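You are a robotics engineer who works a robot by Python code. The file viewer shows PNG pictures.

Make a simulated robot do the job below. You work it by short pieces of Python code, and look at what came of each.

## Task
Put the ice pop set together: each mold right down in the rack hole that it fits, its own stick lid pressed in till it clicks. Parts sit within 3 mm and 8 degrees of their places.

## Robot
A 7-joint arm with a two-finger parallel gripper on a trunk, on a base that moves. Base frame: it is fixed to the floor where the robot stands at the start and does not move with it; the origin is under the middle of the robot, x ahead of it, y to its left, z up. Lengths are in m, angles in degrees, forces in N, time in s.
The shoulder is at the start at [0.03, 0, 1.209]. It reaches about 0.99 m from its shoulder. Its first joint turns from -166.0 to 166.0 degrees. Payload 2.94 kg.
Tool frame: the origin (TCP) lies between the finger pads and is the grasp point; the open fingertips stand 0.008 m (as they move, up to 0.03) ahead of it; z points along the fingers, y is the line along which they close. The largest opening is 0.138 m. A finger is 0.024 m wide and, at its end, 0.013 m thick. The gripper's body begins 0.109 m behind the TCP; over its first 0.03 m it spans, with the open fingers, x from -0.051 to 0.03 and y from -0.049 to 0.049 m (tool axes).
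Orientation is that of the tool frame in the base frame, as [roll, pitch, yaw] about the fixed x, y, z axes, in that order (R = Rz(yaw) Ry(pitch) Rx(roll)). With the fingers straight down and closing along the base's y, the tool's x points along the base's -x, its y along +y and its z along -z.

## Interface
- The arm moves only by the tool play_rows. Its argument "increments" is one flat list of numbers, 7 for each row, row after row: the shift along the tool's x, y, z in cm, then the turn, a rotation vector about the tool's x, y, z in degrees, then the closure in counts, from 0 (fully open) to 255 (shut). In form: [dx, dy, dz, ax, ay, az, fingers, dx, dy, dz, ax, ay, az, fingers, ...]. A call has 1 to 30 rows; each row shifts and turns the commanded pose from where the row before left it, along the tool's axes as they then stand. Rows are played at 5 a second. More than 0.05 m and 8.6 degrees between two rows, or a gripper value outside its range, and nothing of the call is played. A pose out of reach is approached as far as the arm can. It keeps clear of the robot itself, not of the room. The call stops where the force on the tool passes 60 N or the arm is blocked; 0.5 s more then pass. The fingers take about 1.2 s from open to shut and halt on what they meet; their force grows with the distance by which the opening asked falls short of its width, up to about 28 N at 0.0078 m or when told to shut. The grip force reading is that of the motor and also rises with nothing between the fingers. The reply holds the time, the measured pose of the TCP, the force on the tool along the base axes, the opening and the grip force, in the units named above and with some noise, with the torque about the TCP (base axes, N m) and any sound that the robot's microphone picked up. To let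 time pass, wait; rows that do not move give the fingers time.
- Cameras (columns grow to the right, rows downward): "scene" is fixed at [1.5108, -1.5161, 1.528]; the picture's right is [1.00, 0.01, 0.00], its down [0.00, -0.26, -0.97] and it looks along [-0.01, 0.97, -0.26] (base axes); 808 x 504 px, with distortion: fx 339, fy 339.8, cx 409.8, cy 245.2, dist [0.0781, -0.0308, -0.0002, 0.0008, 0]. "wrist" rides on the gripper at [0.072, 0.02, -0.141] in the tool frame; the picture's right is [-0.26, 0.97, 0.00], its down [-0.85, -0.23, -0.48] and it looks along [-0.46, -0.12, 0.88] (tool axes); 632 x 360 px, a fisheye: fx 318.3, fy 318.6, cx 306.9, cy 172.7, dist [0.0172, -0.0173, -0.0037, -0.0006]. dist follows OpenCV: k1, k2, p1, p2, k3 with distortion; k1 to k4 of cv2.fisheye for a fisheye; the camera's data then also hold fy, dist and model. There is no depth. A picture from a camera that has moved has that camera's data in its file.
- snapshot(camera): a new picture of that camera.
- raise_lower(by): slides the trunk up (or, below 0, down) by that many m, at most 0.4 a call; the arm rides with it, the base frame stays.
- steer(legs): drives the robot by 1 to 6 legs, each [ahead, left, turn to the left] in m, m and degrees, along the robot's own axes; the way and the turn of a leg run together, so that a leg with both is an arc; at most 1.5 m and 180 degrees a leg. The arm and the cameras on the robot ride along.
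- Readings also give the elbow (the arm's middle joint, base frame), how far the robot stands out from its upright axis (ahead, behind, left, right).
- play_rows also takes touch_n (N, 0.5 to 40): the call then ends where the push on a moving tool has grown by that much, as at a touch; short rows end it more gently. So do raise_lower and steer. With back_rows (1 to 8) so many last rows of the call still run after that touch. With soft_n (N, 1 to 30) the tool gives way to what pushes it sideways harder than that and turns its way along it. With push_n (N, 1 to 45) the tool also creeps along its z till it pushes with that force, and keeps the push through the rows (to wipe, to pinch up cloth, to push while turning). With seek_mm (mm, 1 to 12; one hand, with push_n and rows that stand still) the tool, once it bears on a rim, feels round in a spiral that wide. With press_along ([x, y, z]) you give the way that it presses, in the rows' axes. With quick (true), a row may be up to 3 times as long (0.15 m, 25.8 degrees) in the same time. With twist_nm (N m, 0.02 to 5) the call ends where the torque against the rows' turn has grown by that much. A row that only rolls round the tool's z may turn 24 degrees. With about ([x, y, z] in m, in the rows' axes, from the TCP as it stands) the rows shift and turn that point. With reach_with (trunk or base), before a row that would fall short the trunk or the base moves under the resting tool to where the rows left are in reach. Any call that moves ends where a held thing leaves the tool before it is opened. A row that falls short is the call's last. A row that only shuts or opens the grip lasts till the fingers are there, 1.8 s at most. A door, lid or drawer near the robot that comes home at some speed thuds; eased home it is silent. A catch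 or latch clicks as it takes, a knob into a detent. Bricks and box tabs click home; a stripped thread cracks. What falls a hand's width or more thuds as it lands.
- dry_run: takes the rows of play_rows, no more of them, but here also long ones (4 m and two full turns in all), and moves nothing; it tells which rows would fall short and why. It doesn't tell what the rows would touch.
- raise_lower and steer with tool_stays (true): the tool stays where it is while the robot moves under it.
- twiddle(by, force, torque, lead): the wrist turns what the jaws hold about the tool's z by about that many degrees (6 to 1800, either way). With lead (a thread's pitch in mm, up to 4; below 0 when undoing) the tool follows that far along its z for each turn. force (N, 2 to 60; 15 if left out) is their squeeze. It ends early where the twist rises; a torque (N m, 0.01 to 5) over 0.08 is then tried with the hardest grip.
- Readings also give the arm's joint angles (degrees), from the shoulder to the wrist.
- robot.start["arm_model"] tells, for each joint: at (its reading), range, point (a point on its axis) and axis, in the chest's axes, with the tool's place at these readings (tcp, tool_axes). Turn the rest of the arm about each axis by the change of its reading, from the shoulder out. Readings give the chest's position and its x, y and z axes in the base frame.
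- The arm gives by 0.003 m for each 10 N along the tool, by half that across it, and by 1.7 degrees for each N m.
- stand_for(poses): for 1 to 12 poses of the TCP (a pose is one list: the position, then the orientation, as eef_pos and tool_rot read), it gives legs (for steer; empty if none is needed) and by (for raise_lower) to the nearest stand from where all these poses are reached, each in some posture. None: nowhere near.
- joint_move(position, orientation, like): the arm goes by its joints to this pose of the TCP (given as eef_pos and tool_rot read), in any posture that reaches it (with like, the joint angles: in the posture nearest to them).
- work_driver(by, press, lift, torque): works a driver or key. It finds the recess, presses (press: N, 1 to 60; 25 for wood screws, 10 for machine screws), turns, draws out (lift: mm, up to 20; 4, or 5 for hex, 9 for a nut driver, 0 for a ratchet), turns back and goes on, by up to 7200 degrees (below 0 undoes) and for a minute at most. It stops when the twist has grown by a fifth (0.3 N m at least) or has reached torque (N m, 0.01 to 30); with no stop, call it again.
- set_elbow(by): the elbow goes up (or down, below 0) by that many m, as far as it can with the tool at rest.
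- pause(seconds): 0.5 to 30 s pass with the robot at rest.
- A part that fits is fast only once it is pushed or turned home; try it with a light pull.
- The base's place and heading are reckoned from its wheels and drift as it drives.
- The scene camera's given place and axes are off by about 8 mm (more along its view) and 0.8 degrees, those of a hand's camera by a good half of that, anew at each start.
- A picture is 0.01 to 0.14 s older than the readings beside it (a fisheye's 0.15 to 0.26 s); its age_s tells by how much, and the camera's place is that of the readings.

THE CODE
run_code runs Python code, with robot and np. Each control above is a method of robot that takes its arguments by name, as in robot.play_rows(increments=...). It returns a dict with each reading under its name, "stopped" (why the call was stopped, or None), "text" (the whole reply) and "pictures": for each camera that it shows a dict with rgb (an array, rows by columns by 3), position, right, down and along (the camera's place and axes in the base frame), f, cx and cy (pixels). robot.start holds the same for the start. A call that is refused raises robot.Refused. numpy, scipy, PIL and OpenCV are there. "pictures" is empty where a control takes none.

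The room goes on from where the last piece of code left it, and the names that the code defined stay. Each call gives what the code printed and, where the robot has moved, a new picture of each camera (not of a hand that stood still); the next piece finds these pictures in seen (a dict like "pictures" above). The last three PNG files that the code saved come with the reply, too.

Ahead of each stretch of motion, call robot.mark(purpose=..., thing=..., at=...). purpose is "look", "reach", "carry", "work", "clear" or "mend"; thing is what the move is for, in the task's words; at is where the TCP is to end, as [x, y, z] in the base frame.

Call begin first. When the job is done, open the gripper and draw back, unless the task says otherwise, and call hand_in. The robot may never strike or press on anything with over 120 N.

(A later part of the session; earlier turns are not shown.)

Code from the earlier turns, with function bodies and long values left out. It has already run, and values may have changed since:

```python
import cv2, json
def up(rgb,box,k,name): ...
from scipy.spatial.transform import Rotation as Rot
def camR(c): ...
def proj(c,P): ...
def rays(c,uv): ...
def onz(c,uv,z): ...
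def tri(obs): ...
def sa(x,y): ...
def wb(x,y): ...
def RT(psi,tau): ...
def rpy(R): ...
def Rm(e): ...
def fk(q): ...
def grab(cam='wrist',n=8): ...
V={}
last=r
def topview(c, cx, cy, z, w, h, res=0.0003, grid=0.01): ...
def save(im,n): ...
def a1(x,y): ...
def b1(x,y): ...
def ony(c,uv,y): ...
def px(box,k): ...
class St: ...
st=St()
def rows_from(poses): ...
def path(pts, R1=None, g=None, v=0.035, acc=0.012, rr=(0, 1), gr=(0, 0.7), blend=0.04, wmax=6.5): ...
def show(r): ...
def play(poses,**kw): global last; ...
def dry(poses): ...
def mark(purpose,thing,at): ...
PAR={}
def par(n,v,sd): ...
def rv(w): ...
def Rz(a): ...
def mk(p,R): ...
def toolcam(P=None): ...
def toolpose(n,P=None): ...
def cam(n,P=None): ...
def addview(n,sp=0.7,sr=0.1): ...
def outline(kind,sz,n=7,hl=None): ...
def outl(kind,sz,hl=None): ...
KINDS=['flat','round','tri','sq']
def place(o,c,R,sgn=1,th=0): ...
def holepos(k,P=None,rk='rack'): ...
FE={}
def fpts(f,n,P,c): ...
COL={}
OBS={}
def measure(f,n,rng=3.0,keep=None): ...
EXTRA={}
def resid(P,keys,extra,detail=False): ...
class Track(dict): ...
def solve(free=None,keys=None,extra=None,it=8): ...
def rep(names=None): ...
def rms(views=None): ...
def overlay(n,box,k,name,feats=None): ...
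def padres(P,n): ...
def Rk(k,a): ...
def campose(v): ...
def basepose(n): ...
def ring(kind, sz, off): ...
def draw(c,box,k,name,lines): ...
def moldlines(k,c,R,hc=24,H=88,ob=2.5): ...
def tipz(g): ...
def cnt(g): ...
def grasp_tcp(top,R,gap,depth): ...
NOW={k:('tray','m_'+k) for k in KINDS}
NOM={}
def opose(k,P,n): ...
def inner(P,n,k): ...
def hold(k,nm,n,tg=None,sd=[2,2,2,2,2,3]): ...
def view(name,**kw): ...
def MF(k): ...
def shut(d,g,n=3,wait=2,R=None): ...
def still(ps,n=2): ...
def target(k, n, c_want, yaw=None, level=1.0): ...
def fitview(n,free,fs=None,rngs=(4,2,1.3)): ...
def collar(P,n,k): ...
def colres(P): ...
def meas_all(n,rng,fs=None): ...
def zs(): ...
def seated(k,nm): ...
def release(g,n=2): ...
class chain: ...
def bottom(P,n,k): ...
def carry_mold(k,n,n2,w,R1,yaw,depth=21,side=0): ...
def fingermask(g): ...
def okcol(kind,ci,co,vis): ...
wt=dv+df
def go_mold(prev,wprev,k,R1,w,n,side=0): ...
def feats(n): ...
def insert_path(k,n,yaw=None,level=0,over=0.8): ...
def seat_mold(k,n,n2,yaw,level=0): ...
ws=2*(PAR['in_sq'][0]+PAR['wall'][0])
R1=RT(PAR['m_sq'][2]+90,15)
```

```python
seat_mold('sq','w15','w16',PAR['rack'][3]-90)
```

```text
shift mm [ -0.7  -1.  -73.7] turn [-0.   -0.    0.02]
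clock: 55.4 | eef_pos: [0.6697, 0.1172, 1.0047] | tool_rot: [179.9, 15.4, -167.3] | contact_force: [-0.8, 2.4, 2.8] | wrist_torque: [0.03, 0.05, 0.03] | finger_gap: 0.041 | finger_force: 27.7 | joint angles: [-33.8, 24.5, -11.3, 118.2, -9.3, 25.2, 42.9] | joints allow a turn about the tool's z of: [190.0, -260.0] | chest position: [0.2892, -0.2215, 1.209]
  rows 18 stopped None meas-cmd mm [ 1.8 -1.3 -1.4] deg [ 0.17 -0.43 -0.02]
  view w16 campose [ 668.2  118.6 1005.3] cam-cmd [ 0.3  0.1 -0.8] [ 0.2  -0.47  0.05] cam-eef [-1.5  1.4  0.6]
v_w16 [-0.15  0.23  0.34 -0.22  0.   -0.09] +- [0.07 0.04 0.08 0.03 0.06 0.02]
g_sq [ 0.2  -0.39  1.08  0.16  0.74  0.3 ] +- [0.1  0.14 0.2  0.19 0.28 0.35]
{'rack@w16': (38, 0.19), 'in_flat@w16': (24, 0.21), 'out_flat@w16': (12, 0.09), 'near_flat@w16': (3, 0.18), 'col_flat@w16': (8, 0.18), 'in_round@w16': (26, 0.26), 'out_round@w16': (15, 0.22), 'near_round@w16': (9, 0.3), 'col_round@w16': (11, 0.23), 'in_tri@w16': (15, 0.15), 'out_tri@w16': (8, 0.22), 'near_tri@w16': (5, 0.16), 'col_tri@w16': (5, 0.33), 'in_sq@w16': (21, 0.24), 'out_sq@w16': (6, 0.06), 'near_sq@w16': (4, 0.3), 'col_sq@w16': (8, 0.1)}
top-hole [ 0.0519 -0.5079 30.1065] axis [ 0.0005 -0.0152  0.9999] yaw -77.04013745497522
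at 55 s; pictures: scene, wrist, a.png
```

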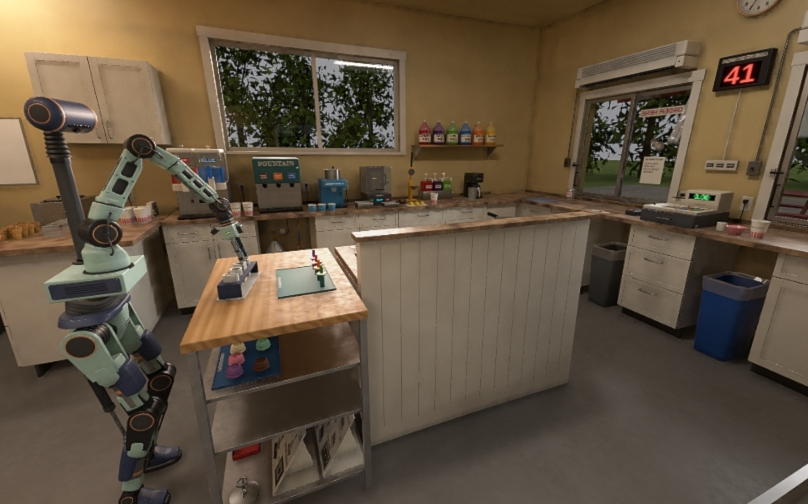

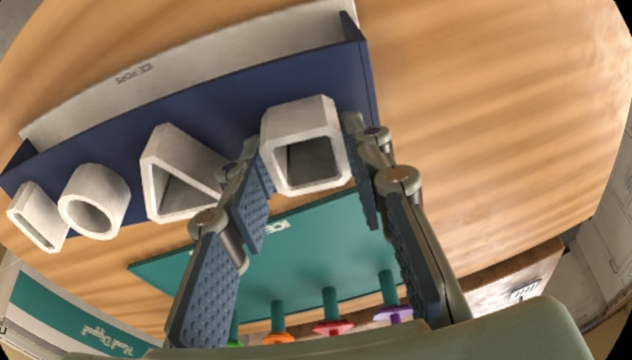

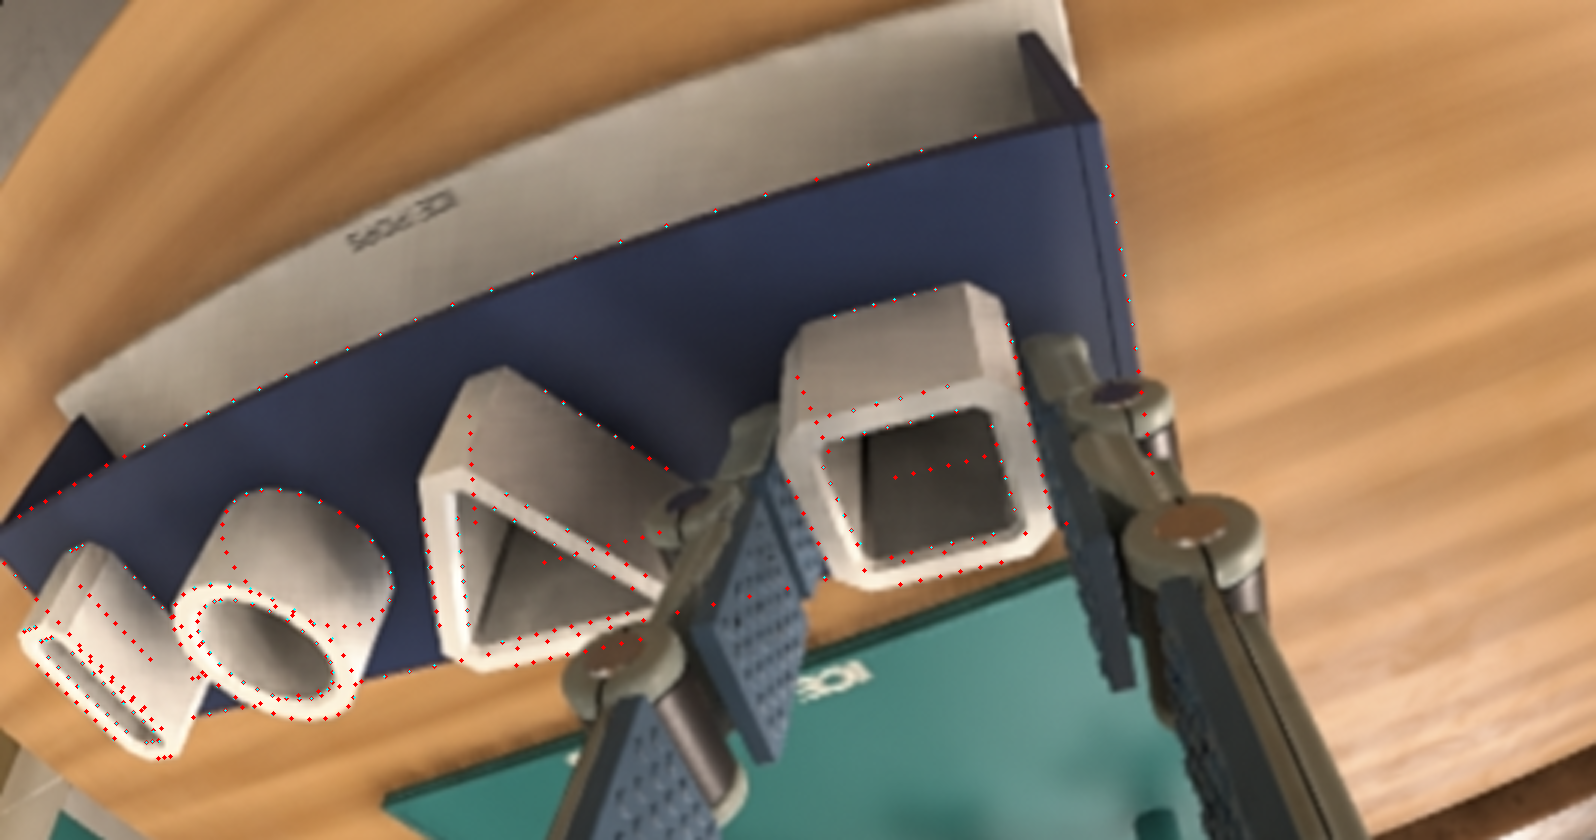

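```python
solve()
f7=px((180,0),3); f11=px((150,0),3); f2=px((200,0),4); f3b=px((250,50),4)
TOPS={'sq':[('w1',b1(322,795)),('w7',f7(596,754)),('w2',f2(547,908))],'round':[('w1',b1(627,752)),('w7',f7(958,510))],
'tri':[('w1',b1(951,692)),('w7',f7(1296,213)),('w11',f11(722,845)),('w2',f2(1147,705)),('w3',f3b(1190,738))],'flat':[('w1',b1(1273,619)),('w11',f11(1036,772)),('w2',f2(1396,610)),('w3',f3b(1462,595)),('w14',f11(276,813))]}
TP={}
for k,o in TOPS.items():
    P_,e=tri([(cam(n),uv) for n,uv in o]); TP[k]=P_*1000; print(k,P_,e)
print('flange orange',tri([(cam('w7'),f7(872,378)),(cam('w11'),f11(376,770)),(cam('w1'),b1(625,648))]))
def hue(c):
    h,s_,v=cv2.cvtColor(np.clip(np.array(c,np.float32),0,255).reshape(1,1,3)/255,cv2.COLOR_RGB2HSV)[0,0]; return h,s_,v
def islid(k,c):
    h,s_,v=hue(c)
    return {'sq':75<h<135 and s_>.3,'round':10<h<32 and s_>.42 and v>.5 and (h<24 or s_>.68),'tri':(h>345 or h<9) and s_>.3,'flat':255<h<320 and s_>.17}[k]
par('fl',[6.0,3],[2,1]); par('hr',6.5,1); par('b_lid',0,.2); par('b_hd',0,.2); par('hl',40,5)
def handle(P,n,k):
    c,R=opose('L'+k,P,n); ax=R[:,2]; v=cam(n,P)['position']*1000-c; v=v-ax*(v@ax); D=np.linalg.norm(v); v/=D; s_=np.cross(ax,v); r=P['hr'][0]
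    hs=np.linspace(8,P['hl'][0]-5,10); N=np.array([sg*s_*np.sqrt(1-(r/D)**2)+v*r/D for sg in(-1,1) for h in hs])
    return (c+np.outer(np.r_[hs,hs],ax)+r*N)/1000,N,v,0
for k in KINDS:
    FE['fl_'+k]=(lambda P,n,k=k: place(outl(k,P['in_'+k]+P['fl'][0]),*opose('L'+k,P,n),1,P['fl'][1]),'b_lid','lid'+k)
    FE['hd_'+k]=(lambda P,n,k=k: handle(P,n,k),'b_hd','lid'+k)
    COL['lid'+k]=lambda ci,co,vis,k=k: islid(k,ci) and not islid(k,co) and np.linalg.norm(ci-co)>35
    par('l_'+k,list(TP[k]-[0,0,40])+[0,0,{'sq':-8,'round':0,'tri':60,'flat':90}[k]],[10,10,10,2,2,10]); NOW['L'+k]=('free','l_'+k)
    for n in V: V[n]['now']['L'+k]=('free','l_'+k)
def topres(P):
    out=[]
    for k,o in TOPS.items():
        for n,uv in o:
            c,R=opose('L'+k,P,n); out.append((proj(cam(n,P),(c+R[:,2]*P['hl'][0])/1000)[0]-uv)/.5)
    return np.concatenate(out)
EXTRA['tops']=topres
for n in('w1','w2','w3','w4','w5','w6','w7'): V[n]['mask']=fingermask(V[n]['gap']*1000)
LV=['w1','w2','w3','w5','w7','w8','w11','w12','w14','w15']; LF=[p+k for k in KINDS for p in('fl_','hd_')]
fr=['fl','hr','hl','b_lid','b_hd']+['l_'+k for k in KINDS]
for rng in(5,3,2,1.3):
    for n in LV:
        for f in LF: measure(f,n,rng)
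    solve(fr,[k for k in OBS if k[0] in LF],['tops'])
solve(); rep(fr+['he'])
o=resid(PAR,[k for k in OBS if k[0] in LF],[],True); print({k[0]+'@'+k[1]:(len(v),round(float(np.sqrt(np.mean(v**2))*.3),2)) for k,v in o.items()})
overlay('w7',(320,0,632,270),4,'a.png',LF); overlay('w2',(300,90,570,240),5,'b.png',LF); overlay('w15',(215,225,415,335),6,'c.png',LF)
```

```text
sq [ 1.0882 -0.0166  1.0087] [array([-0.1,  0.1]), array([ 0.2, -0. ]), array([ 0.1, -0.1])]
round [1.0515 0.0654 1.0105] [array([-0.1,  0.2]), array([-0.1, -0.5])]
tri [1.0156 0.148  1.0107] [array([-0.1,  0. ]), array([-0.9, -0.8]), array([0.3, 0.1]), array([0.1, 0.5]), array([ 0.2, -0.1])]
flat [0.9808 0.2313 1.0105] [array([ 0.1, -0.1]), array([-0.6, -0.1]), array([0.3, 0.1]), array([0.2, 0. ]), array([-0.1,  0. ])]
flange orange (array([1.0507, 0.0658, 0.9715]), [array([-0.4,  0. ]), array([0. , 0.2]), array([ 0.1, -0. ])])
fl [5.65 5.24] +- [0.08 0.19]
hr [7.24] +- [0.05]
hl [36.95] +- [0.23]
b_lid [0.16] +- [0.05]
b_hd [-0.46] +- [0.05]
l_flat [981.02 230.96 973.51  -0.24  -0.31  86.45] +- [0.42 0.34 0.49 0.25 0.29 0.46]
l_round [1051.89   65.87  973.57   -0.18    0.13    0.  ] +- [ 0.45  0.26  0.49  0.12  0.25 10.  ]
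l_tri [1016.52  148.25  973.35    0.1    -0.84   63.23] +- [0.43 0.28 0.47 0.14 0.24 0.22]
l_sq [1087.9   -16.96  973.19    0.12    1.79   -6.87] +- [0.5  0.27 0.5  0.13 0.36 0.47]
he [-3.9  -1.06  5.04  0.04 -0.05 -0.07] +- [0.23 0.13 0.44 0.03 0.04 0.04]
{'fl_flat@w1': (17, 0.88), 'hd_flat@w1': (16, 0.1), 'fl_round@w1': (23, 0.3), 'hd_round@w1': (10, 0.53), 'fl_tri@w1': (12, 0.38), 'hd_tri@w1': (12, 0.23), 'fl_sq@w1': (20, 0.55), 'hd_sq@w1': (13, 0.36), 'fl_flat@w2': (22, 0.48), 'hd_flat@w2': (15, 0.15), 'fl_round@w2': (5, 0.59), 'fl_tri@w2': (2, 0.37), 'fl_sq@w2': (19, 0.44), 'hd_sq@w2': (13, 0.47), 'fl_flat@w3': (14, 0.16), 'hd_flat@w3': (15, 0.48), 'fl_round@w3': (8, 0.59), 'fl_tri@w3': (11, 0.32), 'fl_sq@w3': (13, 0.39), 'hd_sq@w3': (17, 0.41), 'fl_round@w5': (23, 0.38), 'hd_round@w5': (12, 0.56), 'fl_tri@w5': (9, 0.12), 'fl_sq@w5': (9, 0.36), 'hd_sq@w5': (19, 0.27), 'fl_round@w7': (16, 0.4), 'hd_round@w7': (12, 0.54), 'fl_tri@w7': (18, 0.28), 'hd_tri@w7': (15, 0.4), 'fl_sq@w7': (10, 0.4), 'hd_sq@w7': (14, 0.52), 'fl_flat@w8': (7, 0.57), 'hd_flat@w8': (20, 0.2), 'fl_tri@w8': (3, 0.64), 'hd_tri@w8': (8, 0.74), 'fl_sq@w8': (13, 0.21), 'hd_sq@w8': (18, 0.26), 'fl_round@w11': (22, 0.41), 'hd_round@w11': (16, 0.68), 'fl_tri@w11': (16, 0.39), 'hd_tri@w11': (11, 0.65), 'fl_flat@w12': (4, 0.59), 'hd_flat@w12': (19, 0.42), 'fl_tri@w12': (14, 0.16), 'hd_tri@w12': (16, 0.36), 'fl_flat@w14': (7, 0.34), 'hd_flat@w14': (6, 0.46), 'fl_round@w14': (18, 0.48), 'hd_round@w14': (8, 0.23), 'fl_tri@w14': (23, 0.3), 'hd_tri@w14': (12, 0.61), 'fl_flat@w15': (3, 0.41), 'hd_flat@w15': (18, 0.46), 'fl_round@w15': (22, 0.4), 'hd_round@w15': (16, 0.3), 'fl_tri@w15': (22, 0.63), 'hd_tri@w15': (16, 0.5), 'fl_sq@w15': (6, 0.5), 'hd_sq@w15': (5, 0.64)}
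at 55 s; pictures: a.png, b.png, c.png
```

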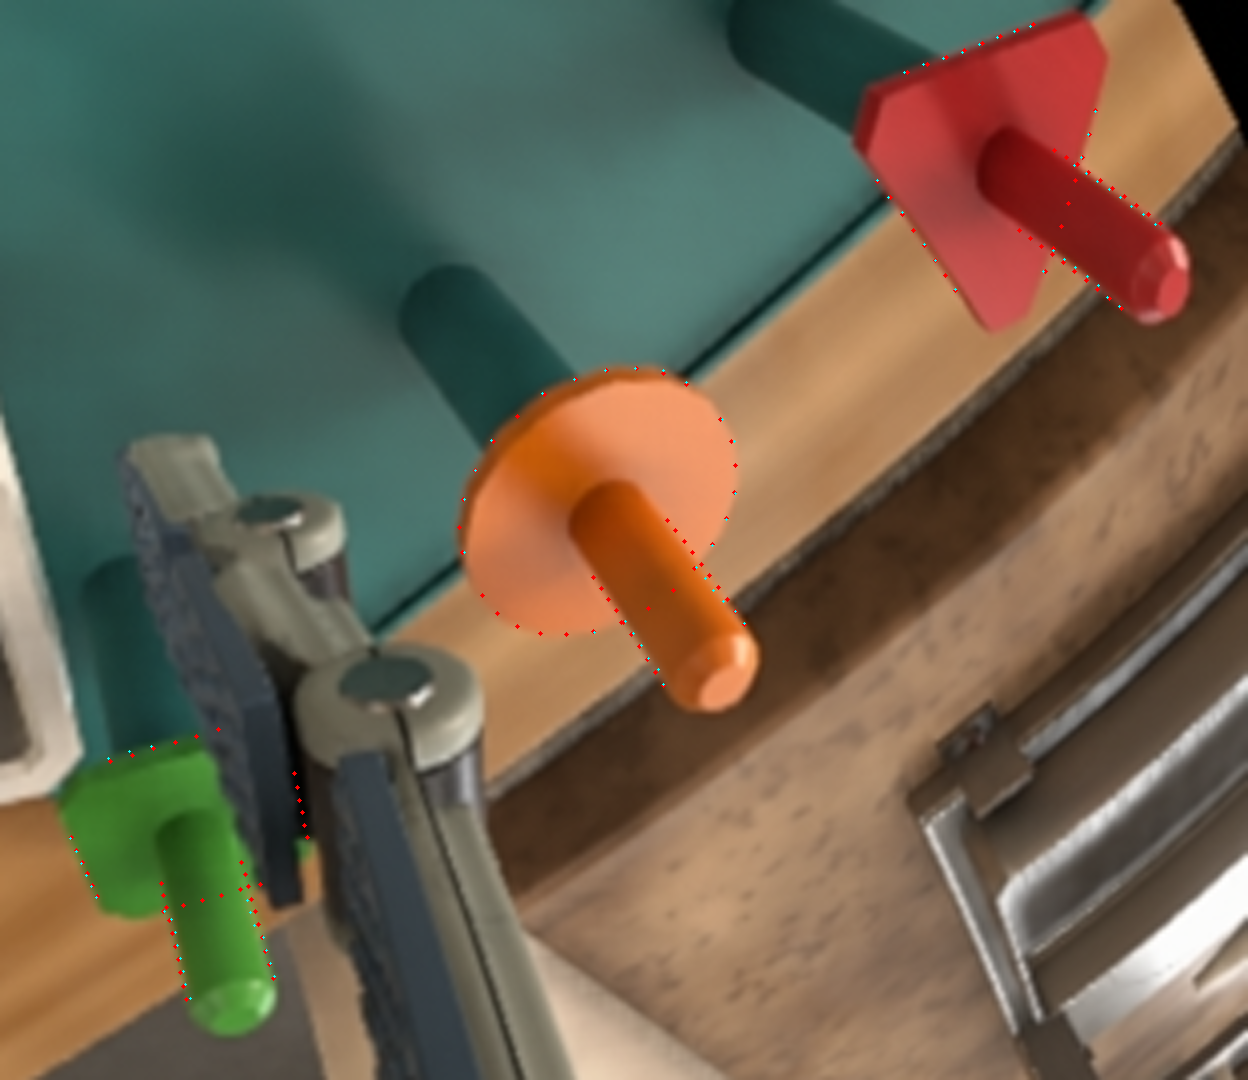

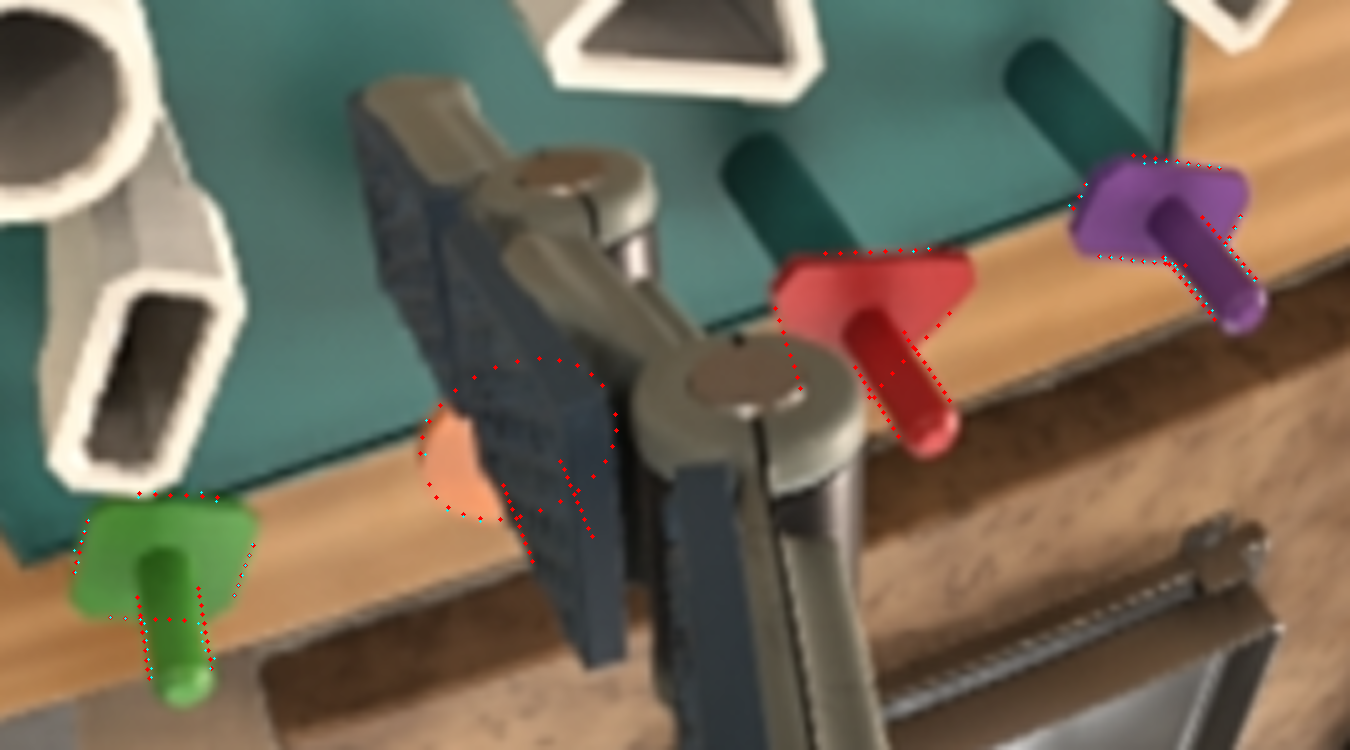

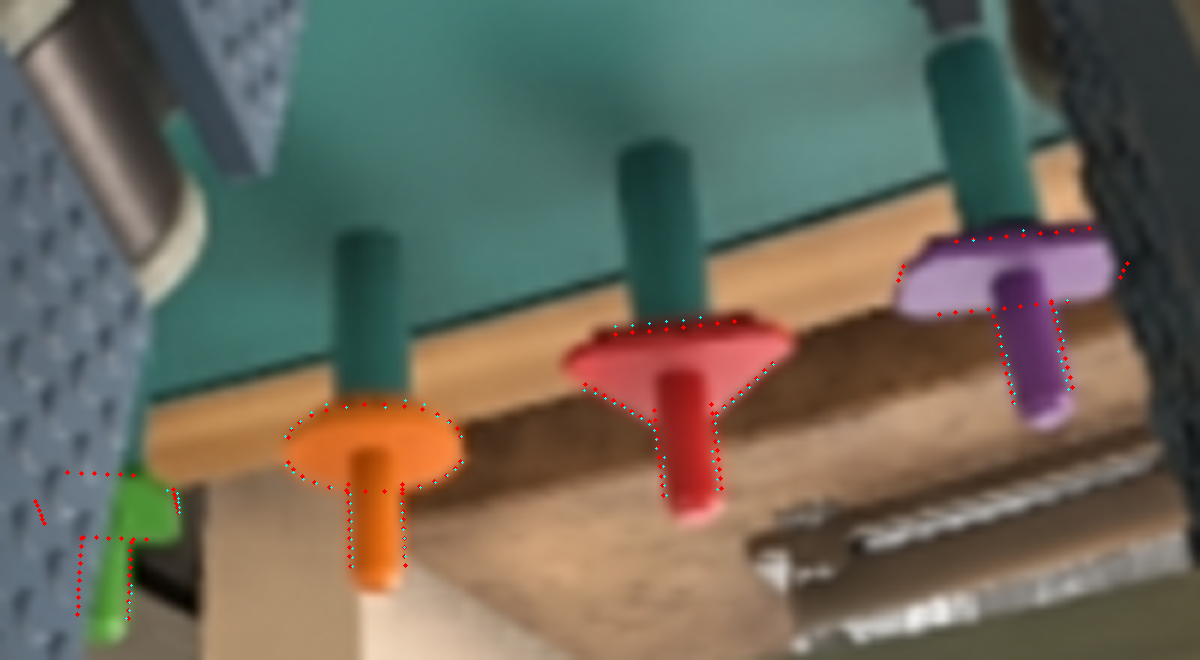

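```python
par('plug',[12],[4]); PAR['fl']=np.array([6.,3.5])
def flange(P,n,k):
    c,R=opose('L'+k,P,n); X,N,u,_=place(outl(k,P['in_'+k]+P['fl'][0]),c,R,1); v=cam(n,P)['position']-X; a=(v*N).sum(1); b=v@u
    w,t,pd=P['fl'][0]/1000,P['fl'][1]/1000,P['plug'][0]/1000
    pl=a*(pd-t)>b*w
    return np.where(pl[:,None],X-N*w-u*pd,np.where((a>0)[:,None],X-u*t,X)),N,u,0
for k in KINDS: FE['fl_'+k]=(lambda P,n,k=k: flange(P,n,k),'b_lid','lid'+k)
fr+=['plug']
for rng in(2,1.3):
    for n in LV:
        for f in LF: measure(f,n,rng)
    solve(fr,[k for k in OBS if k[0] in LF],['tops'])
rep(fr)
_feats=feats
def feats(n):
    fs=_feats(n)+LF
    for k in KINDS:
        if opose('L'+k,PAR,n)[0][0]<800 and opose('L'+k,PAR,n)[0][2]<1012: fs=[f for f in fs if f not in MF(k)]
    return fs
LN={'round':'orange round lid','sq':'green square lid','tri':'red triangle lid','flat':'purple flat lid'}
def lid_tcp(k,R,n=None):
    c,Q=opose('L'+k,PAR,n); return (c+Q[:,2]*24-R[:,2]*(tipz(13.5)-16.5))/1000
def go_lid(prevname,gopen,after,k,R1,n,up_=0.06):
    tg=lid_tcp(k,R1); fw=np.r_[R1[:2,2],0]; fw/=np.linalg.norm(fw)
    with chain() as ch:
        ch.add(release(cnt(gopen),1)); ch.add(still(path([st.p+[0,0,up_],tg+[0,0,0.07]-fw*0.025,tg],R1,g=cnt(36),gr=(.25,.7),rr=(.13,.8),blend=[(0.03,0.05),(0.05,0.04)])))
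    if dry(ch.ps):
        mark('clear',prevname,st.p); play(ch.ps[:1]); after()
        mark('reach',LN[k],tg); play(ch.ps[1:]); view(n); fitview(n,[]); solve(['v_'+n]+fr,[x for x in OBS if x[0] in LF],['tops']); rep(['v_'+n]+fr)
        print(lid_tcp(k,R1,n)-toolpose(n)[0], Rot.from_matrix(R1@toolpose(n)[1].T).as_rotvec(degrees=True))
        overlay(n,(110,20,510,270),4,'a.png')
R1=RT(21,25)
go_lid('square mold',ws+12,lambda: seated('sq','s_sq'),'round',R1,'w17')
```

```text
fl [5.94 4.42] +- [0.07 0.19]
hr [7.32] +- [0.05]
hl [36.75] +- [0.21]
b_lid [0.11] +- [0.05]
b_hd [-0.51] +- [0.05]
l_flat [980.72 230.81 973.68  -0.54   0.37  86.58] +- [0.14 0.13 0.18 0.23 0.29 0.44]
l_round [1051.66   65.78  973.64   -0.35    0.4     0.  ] +- [ 0.13  0.04  0.15  0.11  0.23 10.  ]
l_tri [1016.25  148.23  973.37   -0.07   -0.04   63.29] +- [0.11 0.06 0.12 0.13 0.25 0.22]
l_sq [1088.41  -16.91  972.63    0.17    1.56   -6.6 ] +- [0.18 0.05 0.17 0.13 0.36 0.46]
plug [10.51] +- [0.14]
dry: 20 every row is in reach
clock: 56.1 | eef_pos: [0.6687, 0.1155, 1.0037] | tool_rot: [179.9, 15.4, -167.3] | contact_force: [0.3, 0.0, -0.2] | mean force: [-0.07, 1.19, 1.38] | wrist_torque: [0.01, 0.0, 0.02] | finger_gap: 0.0519 | finger_force: 0.2 | joint angles: [-33.5, 24.7, -11.3, 118.3, -9.3, 25.0, 42.7] | joints allow a turn about the tool's z of: [190.0, -260.0] | chest position: [0.2893, -0.2216, 1.2089]
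  rows 1 stopped None meas-cmd mm [ 0.7 -3.  -2.2] deg [ 0.11 -0.28 -0.04]
clock: 59.9 | eef_pos: [1.0464, 0.0637, 1.0071] | tool_rot: [-179.8, 25.3, -159.0] | contact_force: [0.2, 0.8, -0.3] | mean force: [0.04, -0.61, 0.13] | wrist_torque: [-0.01, -0.01, -0.01] | finger_gap: 0.0368 | finger_force: 0.1 | joint angles: [2.8, 59.9, -1.0, 53.4, 1.4, 41.4, -1.2] | joints allow a turn about the tool's z of: [190.0, -190.0] | chest position: [0.2894, -0.2216, 1.209]
  rows 19 stopped None meas-cmd mm [-0.3 -0.2 -2.4] deg [-0.06 -0.34 -0.08]
  view w17 campose [1047.1   63.6 1008.7] cam-cmd [ 0.4 -0.3 -0.8] [-0.02 -0.3  -0.1 ] cam-eef [ 0.7 -0.1  1.6]
v_w17 [ 0.06 -0.82 -1.08 -0.01 -0.05  0.06] +- [0.06 0.06 0.07 0.05 0.08 0.03]
{'fl_flat@w17': (11, 0.54), 'hd_flat@w17': (7, 0.3), 'fl_round@w17': (16, 0.3), 'hd_round@w17': (2, 0.2), 'fl_tri@w17': (16, 0.47), 'hd_tri@w17': (12, 0.54), 'fl_sq@w17': (15, 0.3), 'hd_sq@w17': (14, 0.42)}
v_w17 [ 0.   -0.8  -1.   -0.05 -0.02  0.06] +- [0.07 0.06 0.09 0.05 0.09 0.04]
fl [5.81 4.58] +- [0.05 0.17]
hr [7.16] +- [0.04]
hl [36.65] +- [0.19]
b_lid [0.14] +- [0.04]
b_hd [-0.4] +- [0.04]
l_flat [980.6  230.74 973.85  -0.6    0.47  87.24] +- [0.12 0.12 0.16 0.21 0.23 0.33]
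l_round [1051.58   65.8   973.74   -0.25    0.43    0.  ] +- [ 0.12  0.04  0.14  0.11  0.22 10.  ]
l_tri [1016.29  148.22  973.43   -0.15   -0.05   63.03] +- [0.09 0.06 0.11 0.13 0.2  0.18]
l_sq [1088.31  -16.97  972.8     0.09    1.47   -6.95] +- [0.16 0.04 0.15 0.1  0.27 0.34]
plug [10.54] +- [0.13]
[-0.0005  0.0011  0.0019] [0.071  0.3175 0.0402]
at 60 s; pictures: scene, wrist, a.png
```

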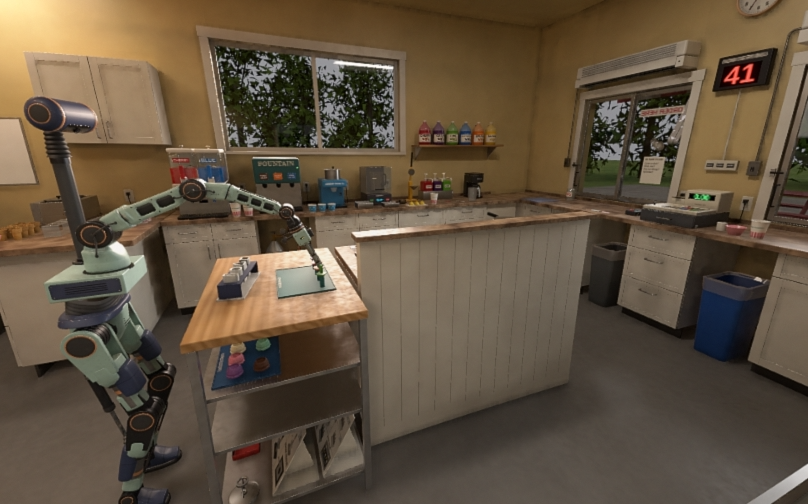

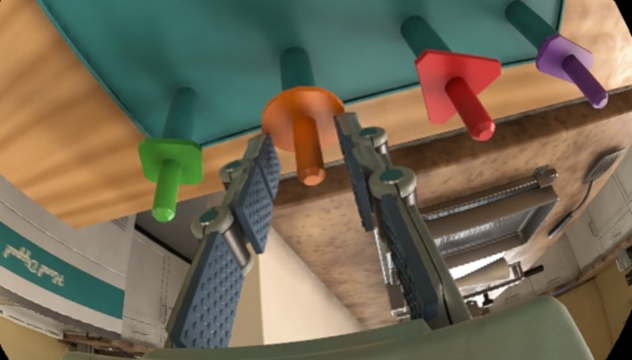

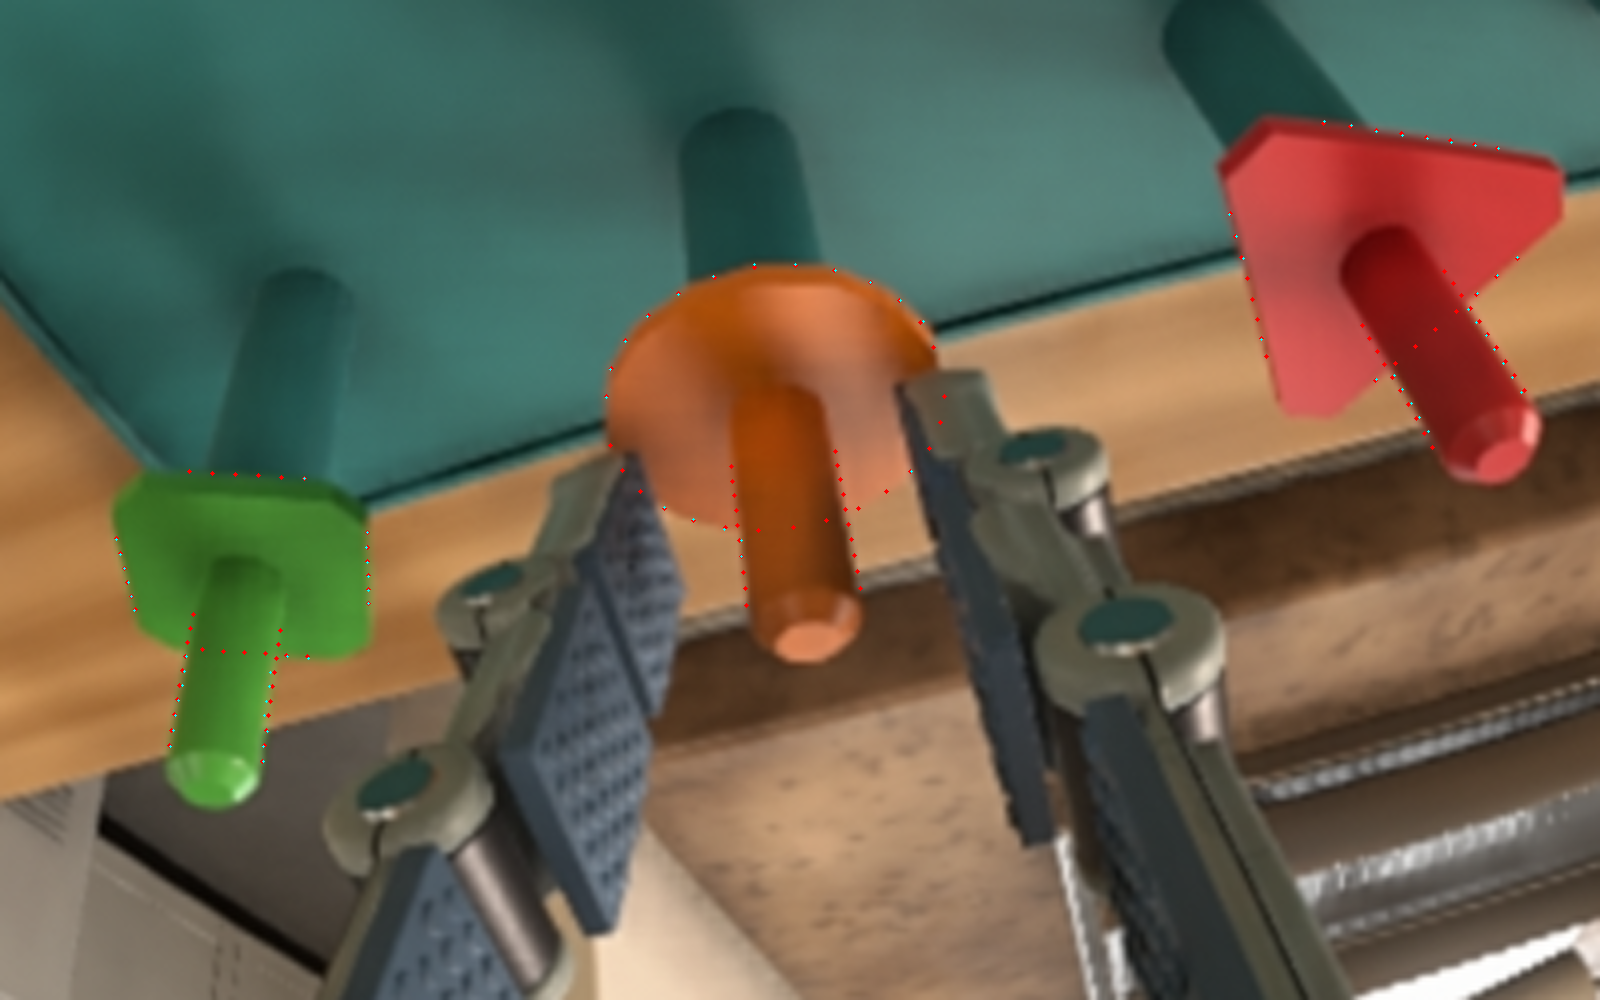

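```python
def yawof(Q): return np.degrees(np.arctan2(Q[1,0],Q[0,0]))
def lidstate(k,n):
    c,Q=opose('L'+k,PAR,n); m,M=opose(k,PAR,n)
    print('lid-mold',np.round(c-m,2),'plug end',np.round(c-Q[:,2]*PAR['plug'][0]-m,2),'lid axis',np.round(np.degrees(Q[:2,2]),2),'mold axis',np.round(np.degrees(M[:2,2]),2),'yaw',round(yawof(Q),2),round(yawof(M),2))
def carry_lid(k,n,n2,R1,dyaw):
    tg=lid_tcp(k,R1,n); d=tg-toolpose(n)[0]
    ps=[(st.p+d,st.R.copy(),g) for g in(cnt(28),cnt(18),255)]
    play(ps)
    if abs(last['finger_gap']*1000-13)>3: print('gap odd'); return
    hold('L'+k,'gl_'+k,n,tg,sd=[1,1,1,1,1,12])
    p0,R0,c0,Q0=NOM['gl_'+k]; A=Rz(dyaw); m=opose(k,PAR,None)[0]
    tp=(m+[0,0,78]+A@(p0*1000-c0))/1000; tR=A@st.R
    ps=still(path([st.p+[0,0,0.125],tp+[0,0,0.02],tp],tR,rr=(.2,.92),blend=[(0.05,0.06),(0.04,0.02)],acc=0.010))
    if dry(ps):
        mark('carry',LN[k],tp-[0,0,0.068]); play(ps); view(n2); fitview(n2,['gl_'+k]); lidstate(k,n2)
        overlay(n2,(110,0,510,250),4,'a.png')
carry_lid('round','w17','w18',R1,0)
up(grab('scene')['rgb'],(200,215,345,310),8,'b.png')
```

```text
clock: 61.0 | eef_pos: [1.0461, 0.0631, 1.0082] | tool_rot: [-179.8, 25.3, -159.0] | contact_force: [1.6, -0.7, -0.5] | mean force: [0.27, 0.17, 0.01] | wrist_torque: [-0.03, 0.0, 0.0] | finger_gap: 0.0142 | finger_force: 27.6 | joint angles: [2.7, 59.8, -1.1, 53.2, 1.4, 41.7, -1.1] | joints allow a turn about the tool's z of: [190.0, -190.0] | chest position: [0.2894, -0.2216, 1.209]
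  rows 3 stopped None meas-cmd mm [-0.3 -1.8 -2.8] deg [-0.05 -0.2  -0.03]
dry: 20 every row is in reach
clock: 65.1 | eef_pos: [0.7025, -0.037, 1.113] | tool_rot: [-180.0, 25.0, -159.1] | contact_force: [0.4, 0.4, 0.5] | mean force: [-0.02, -0.65, -0.68] | wrist_torque: [-0.01, -0.03, 0.02] | finger_gap: 0.0142 | finger_force: 27.8 | joint angles: [-3.4, -1.2, -1.7, 133.4, -5.0, 22.9, 8.8] | joints allow a turn about the tool's z of: [160.0, -180.0] | chest position: [0.2894, -0.2216, 1.209]
  rows 20 stopped None meas-cmd mm [ 0.7 -3.  -0. ] deg [ 0.01  0.15 -0.05]
  view w18 campose [ 703.3  -34.5 1114.3] cam-cmd [ 1.5 -0.5  1.2] [ 0.1   0.29 -0.06] cam-eef [0.8 2.5 1.3]
v_w18 [-1.3  -1.13  0.19 -0.01 -0.15  0.13] +- [0.1  0.08 0.06 0.03 0.04 0.02]
gl_round [-0.54 -0.32  0.16 -0.05 -0.02  0.  ] +- [ 0.3   0.09  0.39  0.52  0.7  12.  ]
{'rack@w18': (36, 0.11), 'in_flat@w18': (24, 0.26), 'out_flat@w18': (12, 0.23), 'near_flat@w18': (7, 0.3), 'col_flat@w18': (12, 0.1), 'in_round@w18': (26, 0.25), 'out_round@w18': (14, 0.25), 'near_round@w18': (10, 0.29), 'col_round@w18': (13, 0.14), 'in_tri@w18': (24, 0.22), 'out_tri@w18': (16, 0.2), 'near_tri@w18': (8, 0.11), 'col_tri@w18': (6, 0.11), 'in_sq@w18': (24, 0.2), 'out_sq@w18': (12, 0.26), 'near_sq@w18': (12, 0.26), 'col_sq@w18': (4, 0.14), 'fl_flat@w18': (6, 0.57), 'hd_flat@w18': (18, 0.33), 'fl_round@w18': (14, 0.2), 'hd_sq@w18': (4, 0.24)}
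lid-mold [-0.55 -1.86 79.58] plug end [-0.68 -1.89 69.04] lid axis [0.72 0.15] mold axis [0.21 0.08] yaw 0.05 -0.0
at 65 s; pictures: scene, wrist, a.png, b.png
```

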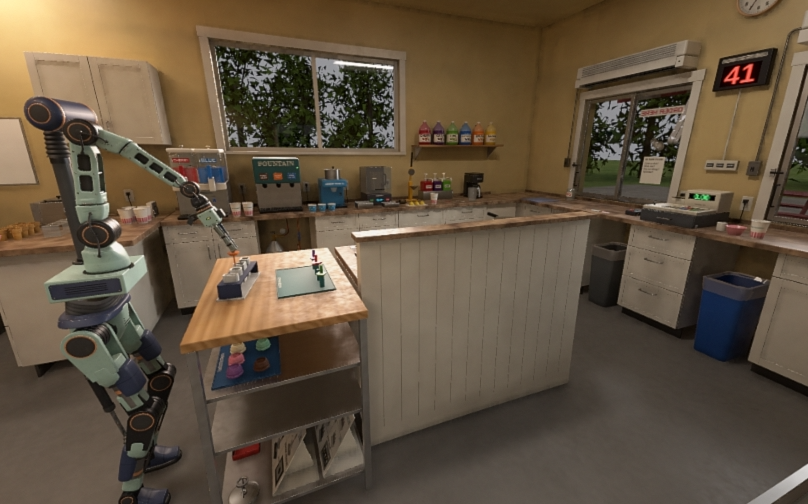

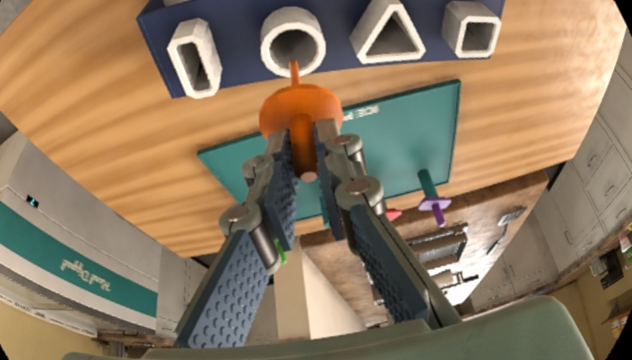

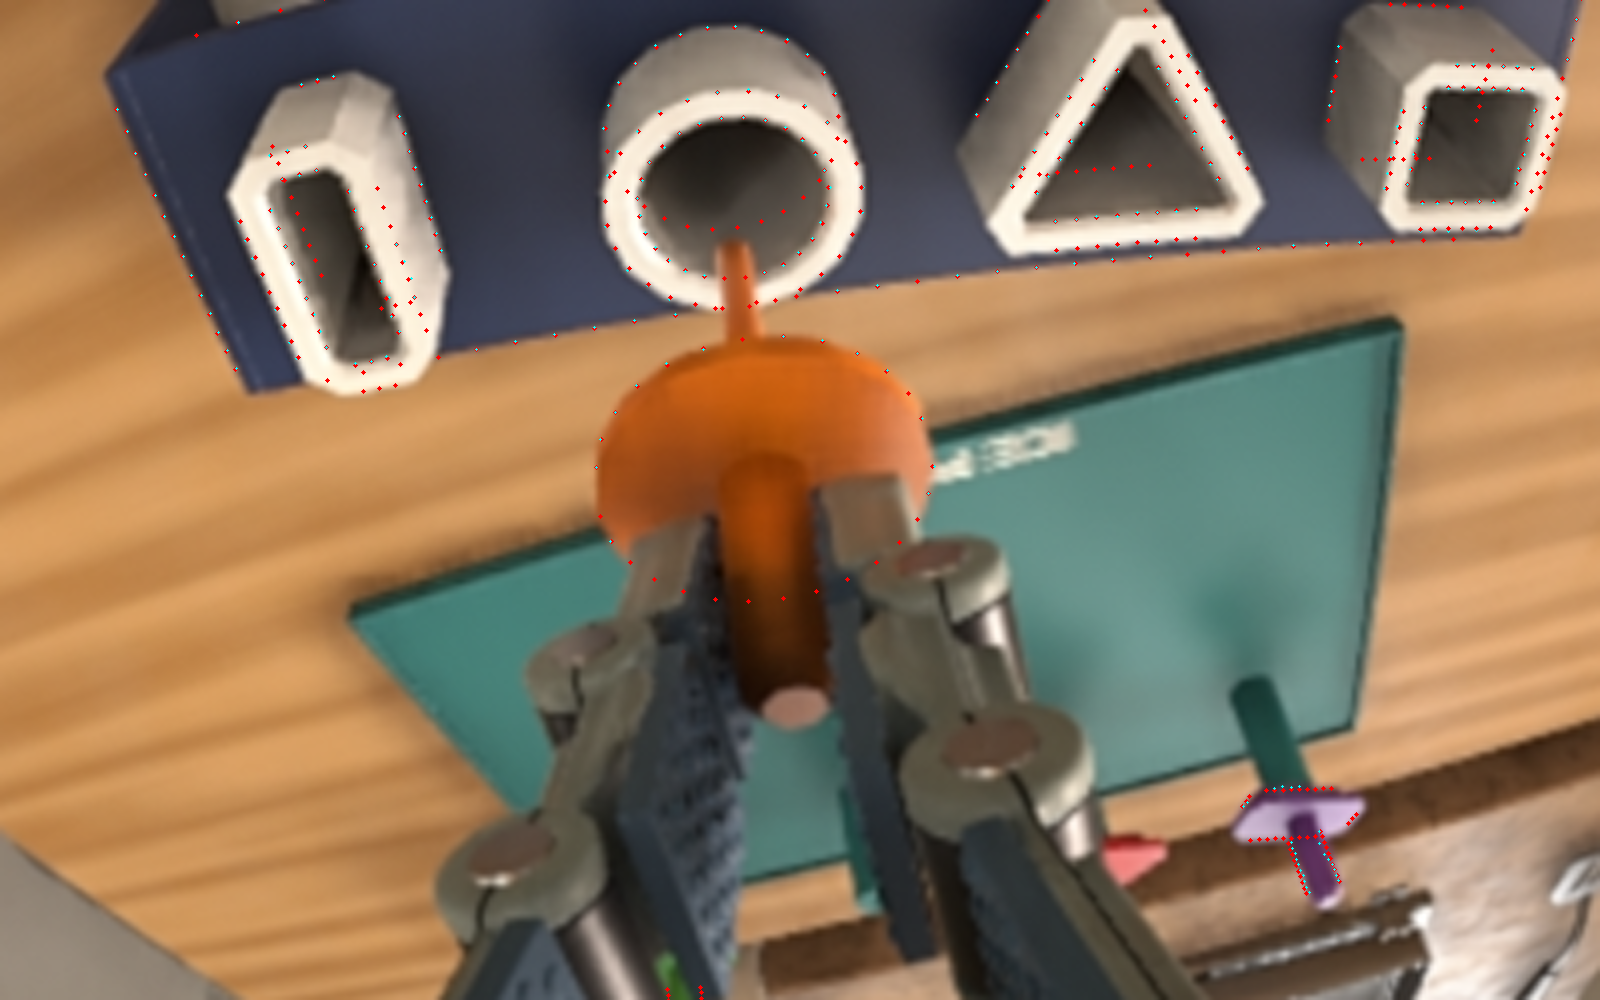

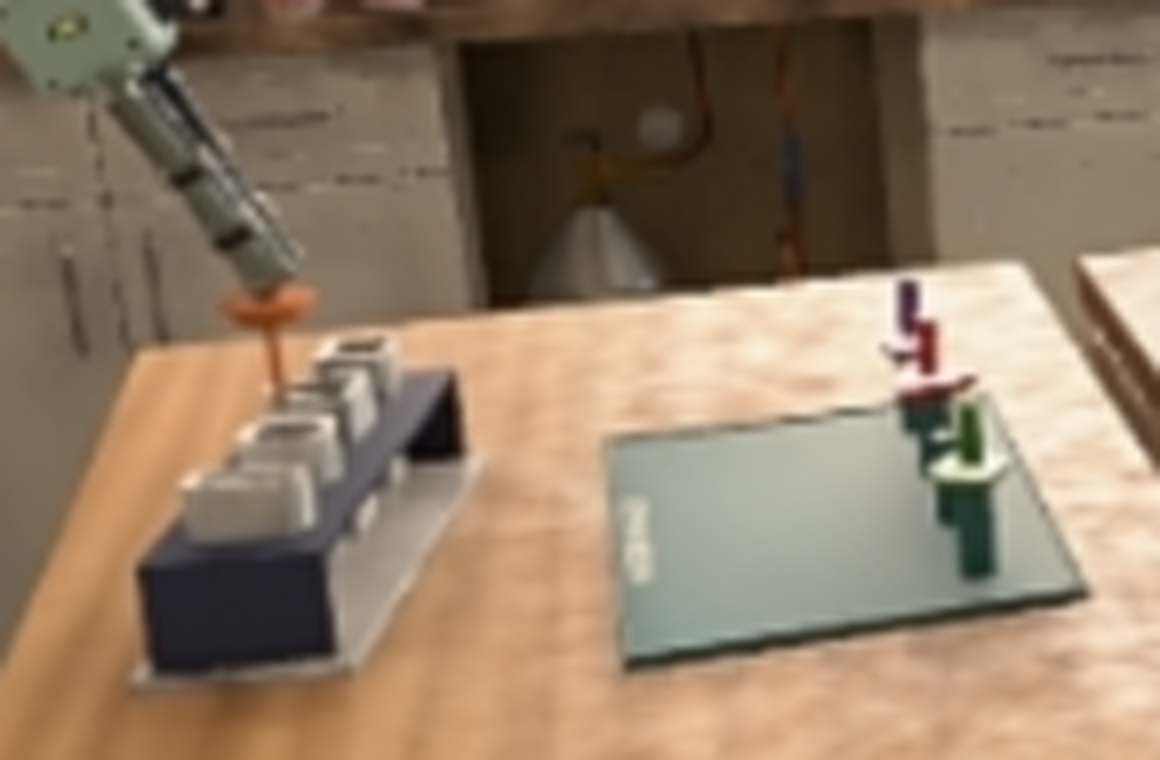

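```python
f17=px((110,20),4); f18=px((110,0),4)
TOPS['round']+=[('w17',f17(810,640)),('w18',f18(796,706))]; TOPS['tri']+=[('w17',f17(1503,457))]; TOPS['sq']+=[('w17',f17(214,787))]
solve(); rep(['he','gl_round','s_round','s_flat','s_tri','s_sq','fl','plug','hl','l_round','l_sq']); lidstate('round','w18')
c,Q=opose('Lround',PAR,'w18')
for L in(55,58,60,62,65): print(L,proj(cam('w18'),(c-Q[:,2]*L-3*np.array([.93,.36,0]))/1000),f18(735,243))
def lid_goal(k,n,h,yaw=None,level=1.0):
    m,M=opose(k,PAR,n); tp,tR=target('L'+k,n,m+[0,0,h],yaw,level); p,R=toolpose(n); A=tR@R.T
    print('  shift mm',np.round((tp-p)*1000,1),'turn',np.round(Rot.from_matrix(A).as_rotvec(degrees=True),2))
    return st.p+(tp-p),A@st.R
def lower_lid(k,n,n2,yaw=None,level=0.7):
    g,gR=lid_goal(k,n,15,yaw,level)
    ps=still(path([np.r_[g[:2],st.p[2]-0.012],g],gR,v=0.014,acc=0.006,rr=(0,.5),blend=0.005))
    play(ps); view(n2,sync=.3); fitview(n2,[]); solve(['v_'+n,'v_'+n2,'gl_'+k],[x for x in OBS if x[1] in(n,n2)],['tops']); lidstate(k,n2)
    overlay(n2,(170,20,450,210),5,'a.png')
lower_lid('round','w18','w19')
```

```text
he [-3.83 -1.07  5.    0.05 -0.08 -0.1 ] +- [0.22 0.13 0.38 0.03 0.04 0.04]
gl_round [-0.89 -0.41  0.46 -0.14  0.4   0.  ] +- [ 0.38  0.12  0.48  0.33  0.62 12.  ]
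s_round [706.87 -32.08 999.32  -0.1    0.2   12.75] +- [0.26 0.16 0.36 0.07 0.08 3.  ]
s_flat [ 723.44 -108.38  999.38    0.05    0.04   12.61] +- [0.28 0.18 0.37 0.12 0.12 0.15]
s_tri [689.66  43.67 999.44  -0.13   0.17  12.81] +- [0.27 0.17 0.37 0.16 0.19 0.14]
s_sq [672.63 120.14 998.99   0.04   0.06  12.75] +- [0.34 0.47 0.59 0.27 0.34 0.42]
fl [5.82 4.44] +- [0.06 0.17]
plug [10.62] +- [0.13]
hl [37.1] +- [0.18]
l_round [1051.38   65.89  974.05   -0.21    0.45    0.  ] +- [ 0.4   0.23  0.43  0.11  0.23 10.  ]
l_sq [1088.24  -16.78  973.11    0.14    1.46   -6.95] +- [0.43 0.24 0.42 0.11 0.26 0.34]
lid-mold [-0.75 -1.8  79.63] plug end [-0.96 -1.85 69.01] lid axis [1.14 0.29] mold axis [0.2 0.1] yaw 0.02 -0.0
55 [[291.8922  62.9992]] (293.375, 60.375)
58 [[291.5552  60.5955]] (293.375, 60.375)
60 [[291.3345  59.0224]] (293.375, 60.375)
62 [[291.1171  57.4723]] (293.375, 60.375)
65 [[290.7969  55.1892]] (293.375, 60.375)
  shift mm [  0.3   1.7 -64.7] turn [ 0.2 -0.8 -0. ]
clock: 67.0 | eef_pos: [0.7014, -0.0347, 1.0462] | tool_rot: [-179.8, 26.0, -159.0] | contact_force: [0.0, 0.0, -0.9] | mean force: [0.17, 0.59, 0.13] | wrist_torque: [-0.01, 0.01, -0.01] | finger_gap: 0.0142 | finger_force: 27.7 | joint angles: [-5.9, 7.3, -3.8, 138.6, -13.0, 8.4, 17.4] | joints allow a turn about the tool's z of: [240.0, -250.0] | chest position: [0.2894, -0.2217, 1.209]
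  rows 9 stopped None meas-cmd mm [-1.4 -2.1 -2.8] deg [-0.05 -0.2  -0.  ]
  view w19 campose [ 700.9  -33.2 1049.8] cam-cmd [-2.  -0.6  0.8] [ 0.07 -0.25  0.07] cam-eef [-0.5  1.5  3.6]
v_w19 [ 0.94  0.75 -1.04 -0.08 -0.08  0.02] +- [0.04 0.05 0.04 0.02 0.02 0.01]
{'rack@w19': (32, 0.15), 'in_flat@w19': (24, 0.15), 'out_flat@w19': (12, 0.16), 'near_flat@w19': (11, 0.17), 'col_flat@w19': (12, 0.09), 'in_round@w19': (4, 0.7), 'col_round@w19': (13, 0.26), 'in_tri@w19': (24, 0.17), 'out_tri@w19': (16, 0.16), 'near_tri@w19': (8, 0.17), 'col_tri@w19': (8, 0.09), 'in_sq@w19': (24, 0.11), 'out_sq@w19': (12, 0.08), 'near_sq@w19': (12, 0.1), 'col_sq@w19': (5, 0.04), 'fl_flat@w19': (6, 0.19), 'hd_flat@w19': (13, 0.44), 'fl_round@w19': (17, 0.44), 'fl_sq@w19': (11, 0.36), 'hd_sq@w19': (20, 0.2)}
lid-mold [-0.33  1.23 13.81] plug end [-0.32  1.23  3.19] lid axis [-0.06 -0.01] mold axis [0.2 0.1] yaw 0.05 -0.0
at 67 s; pictures: scene, wrist, a.png
```

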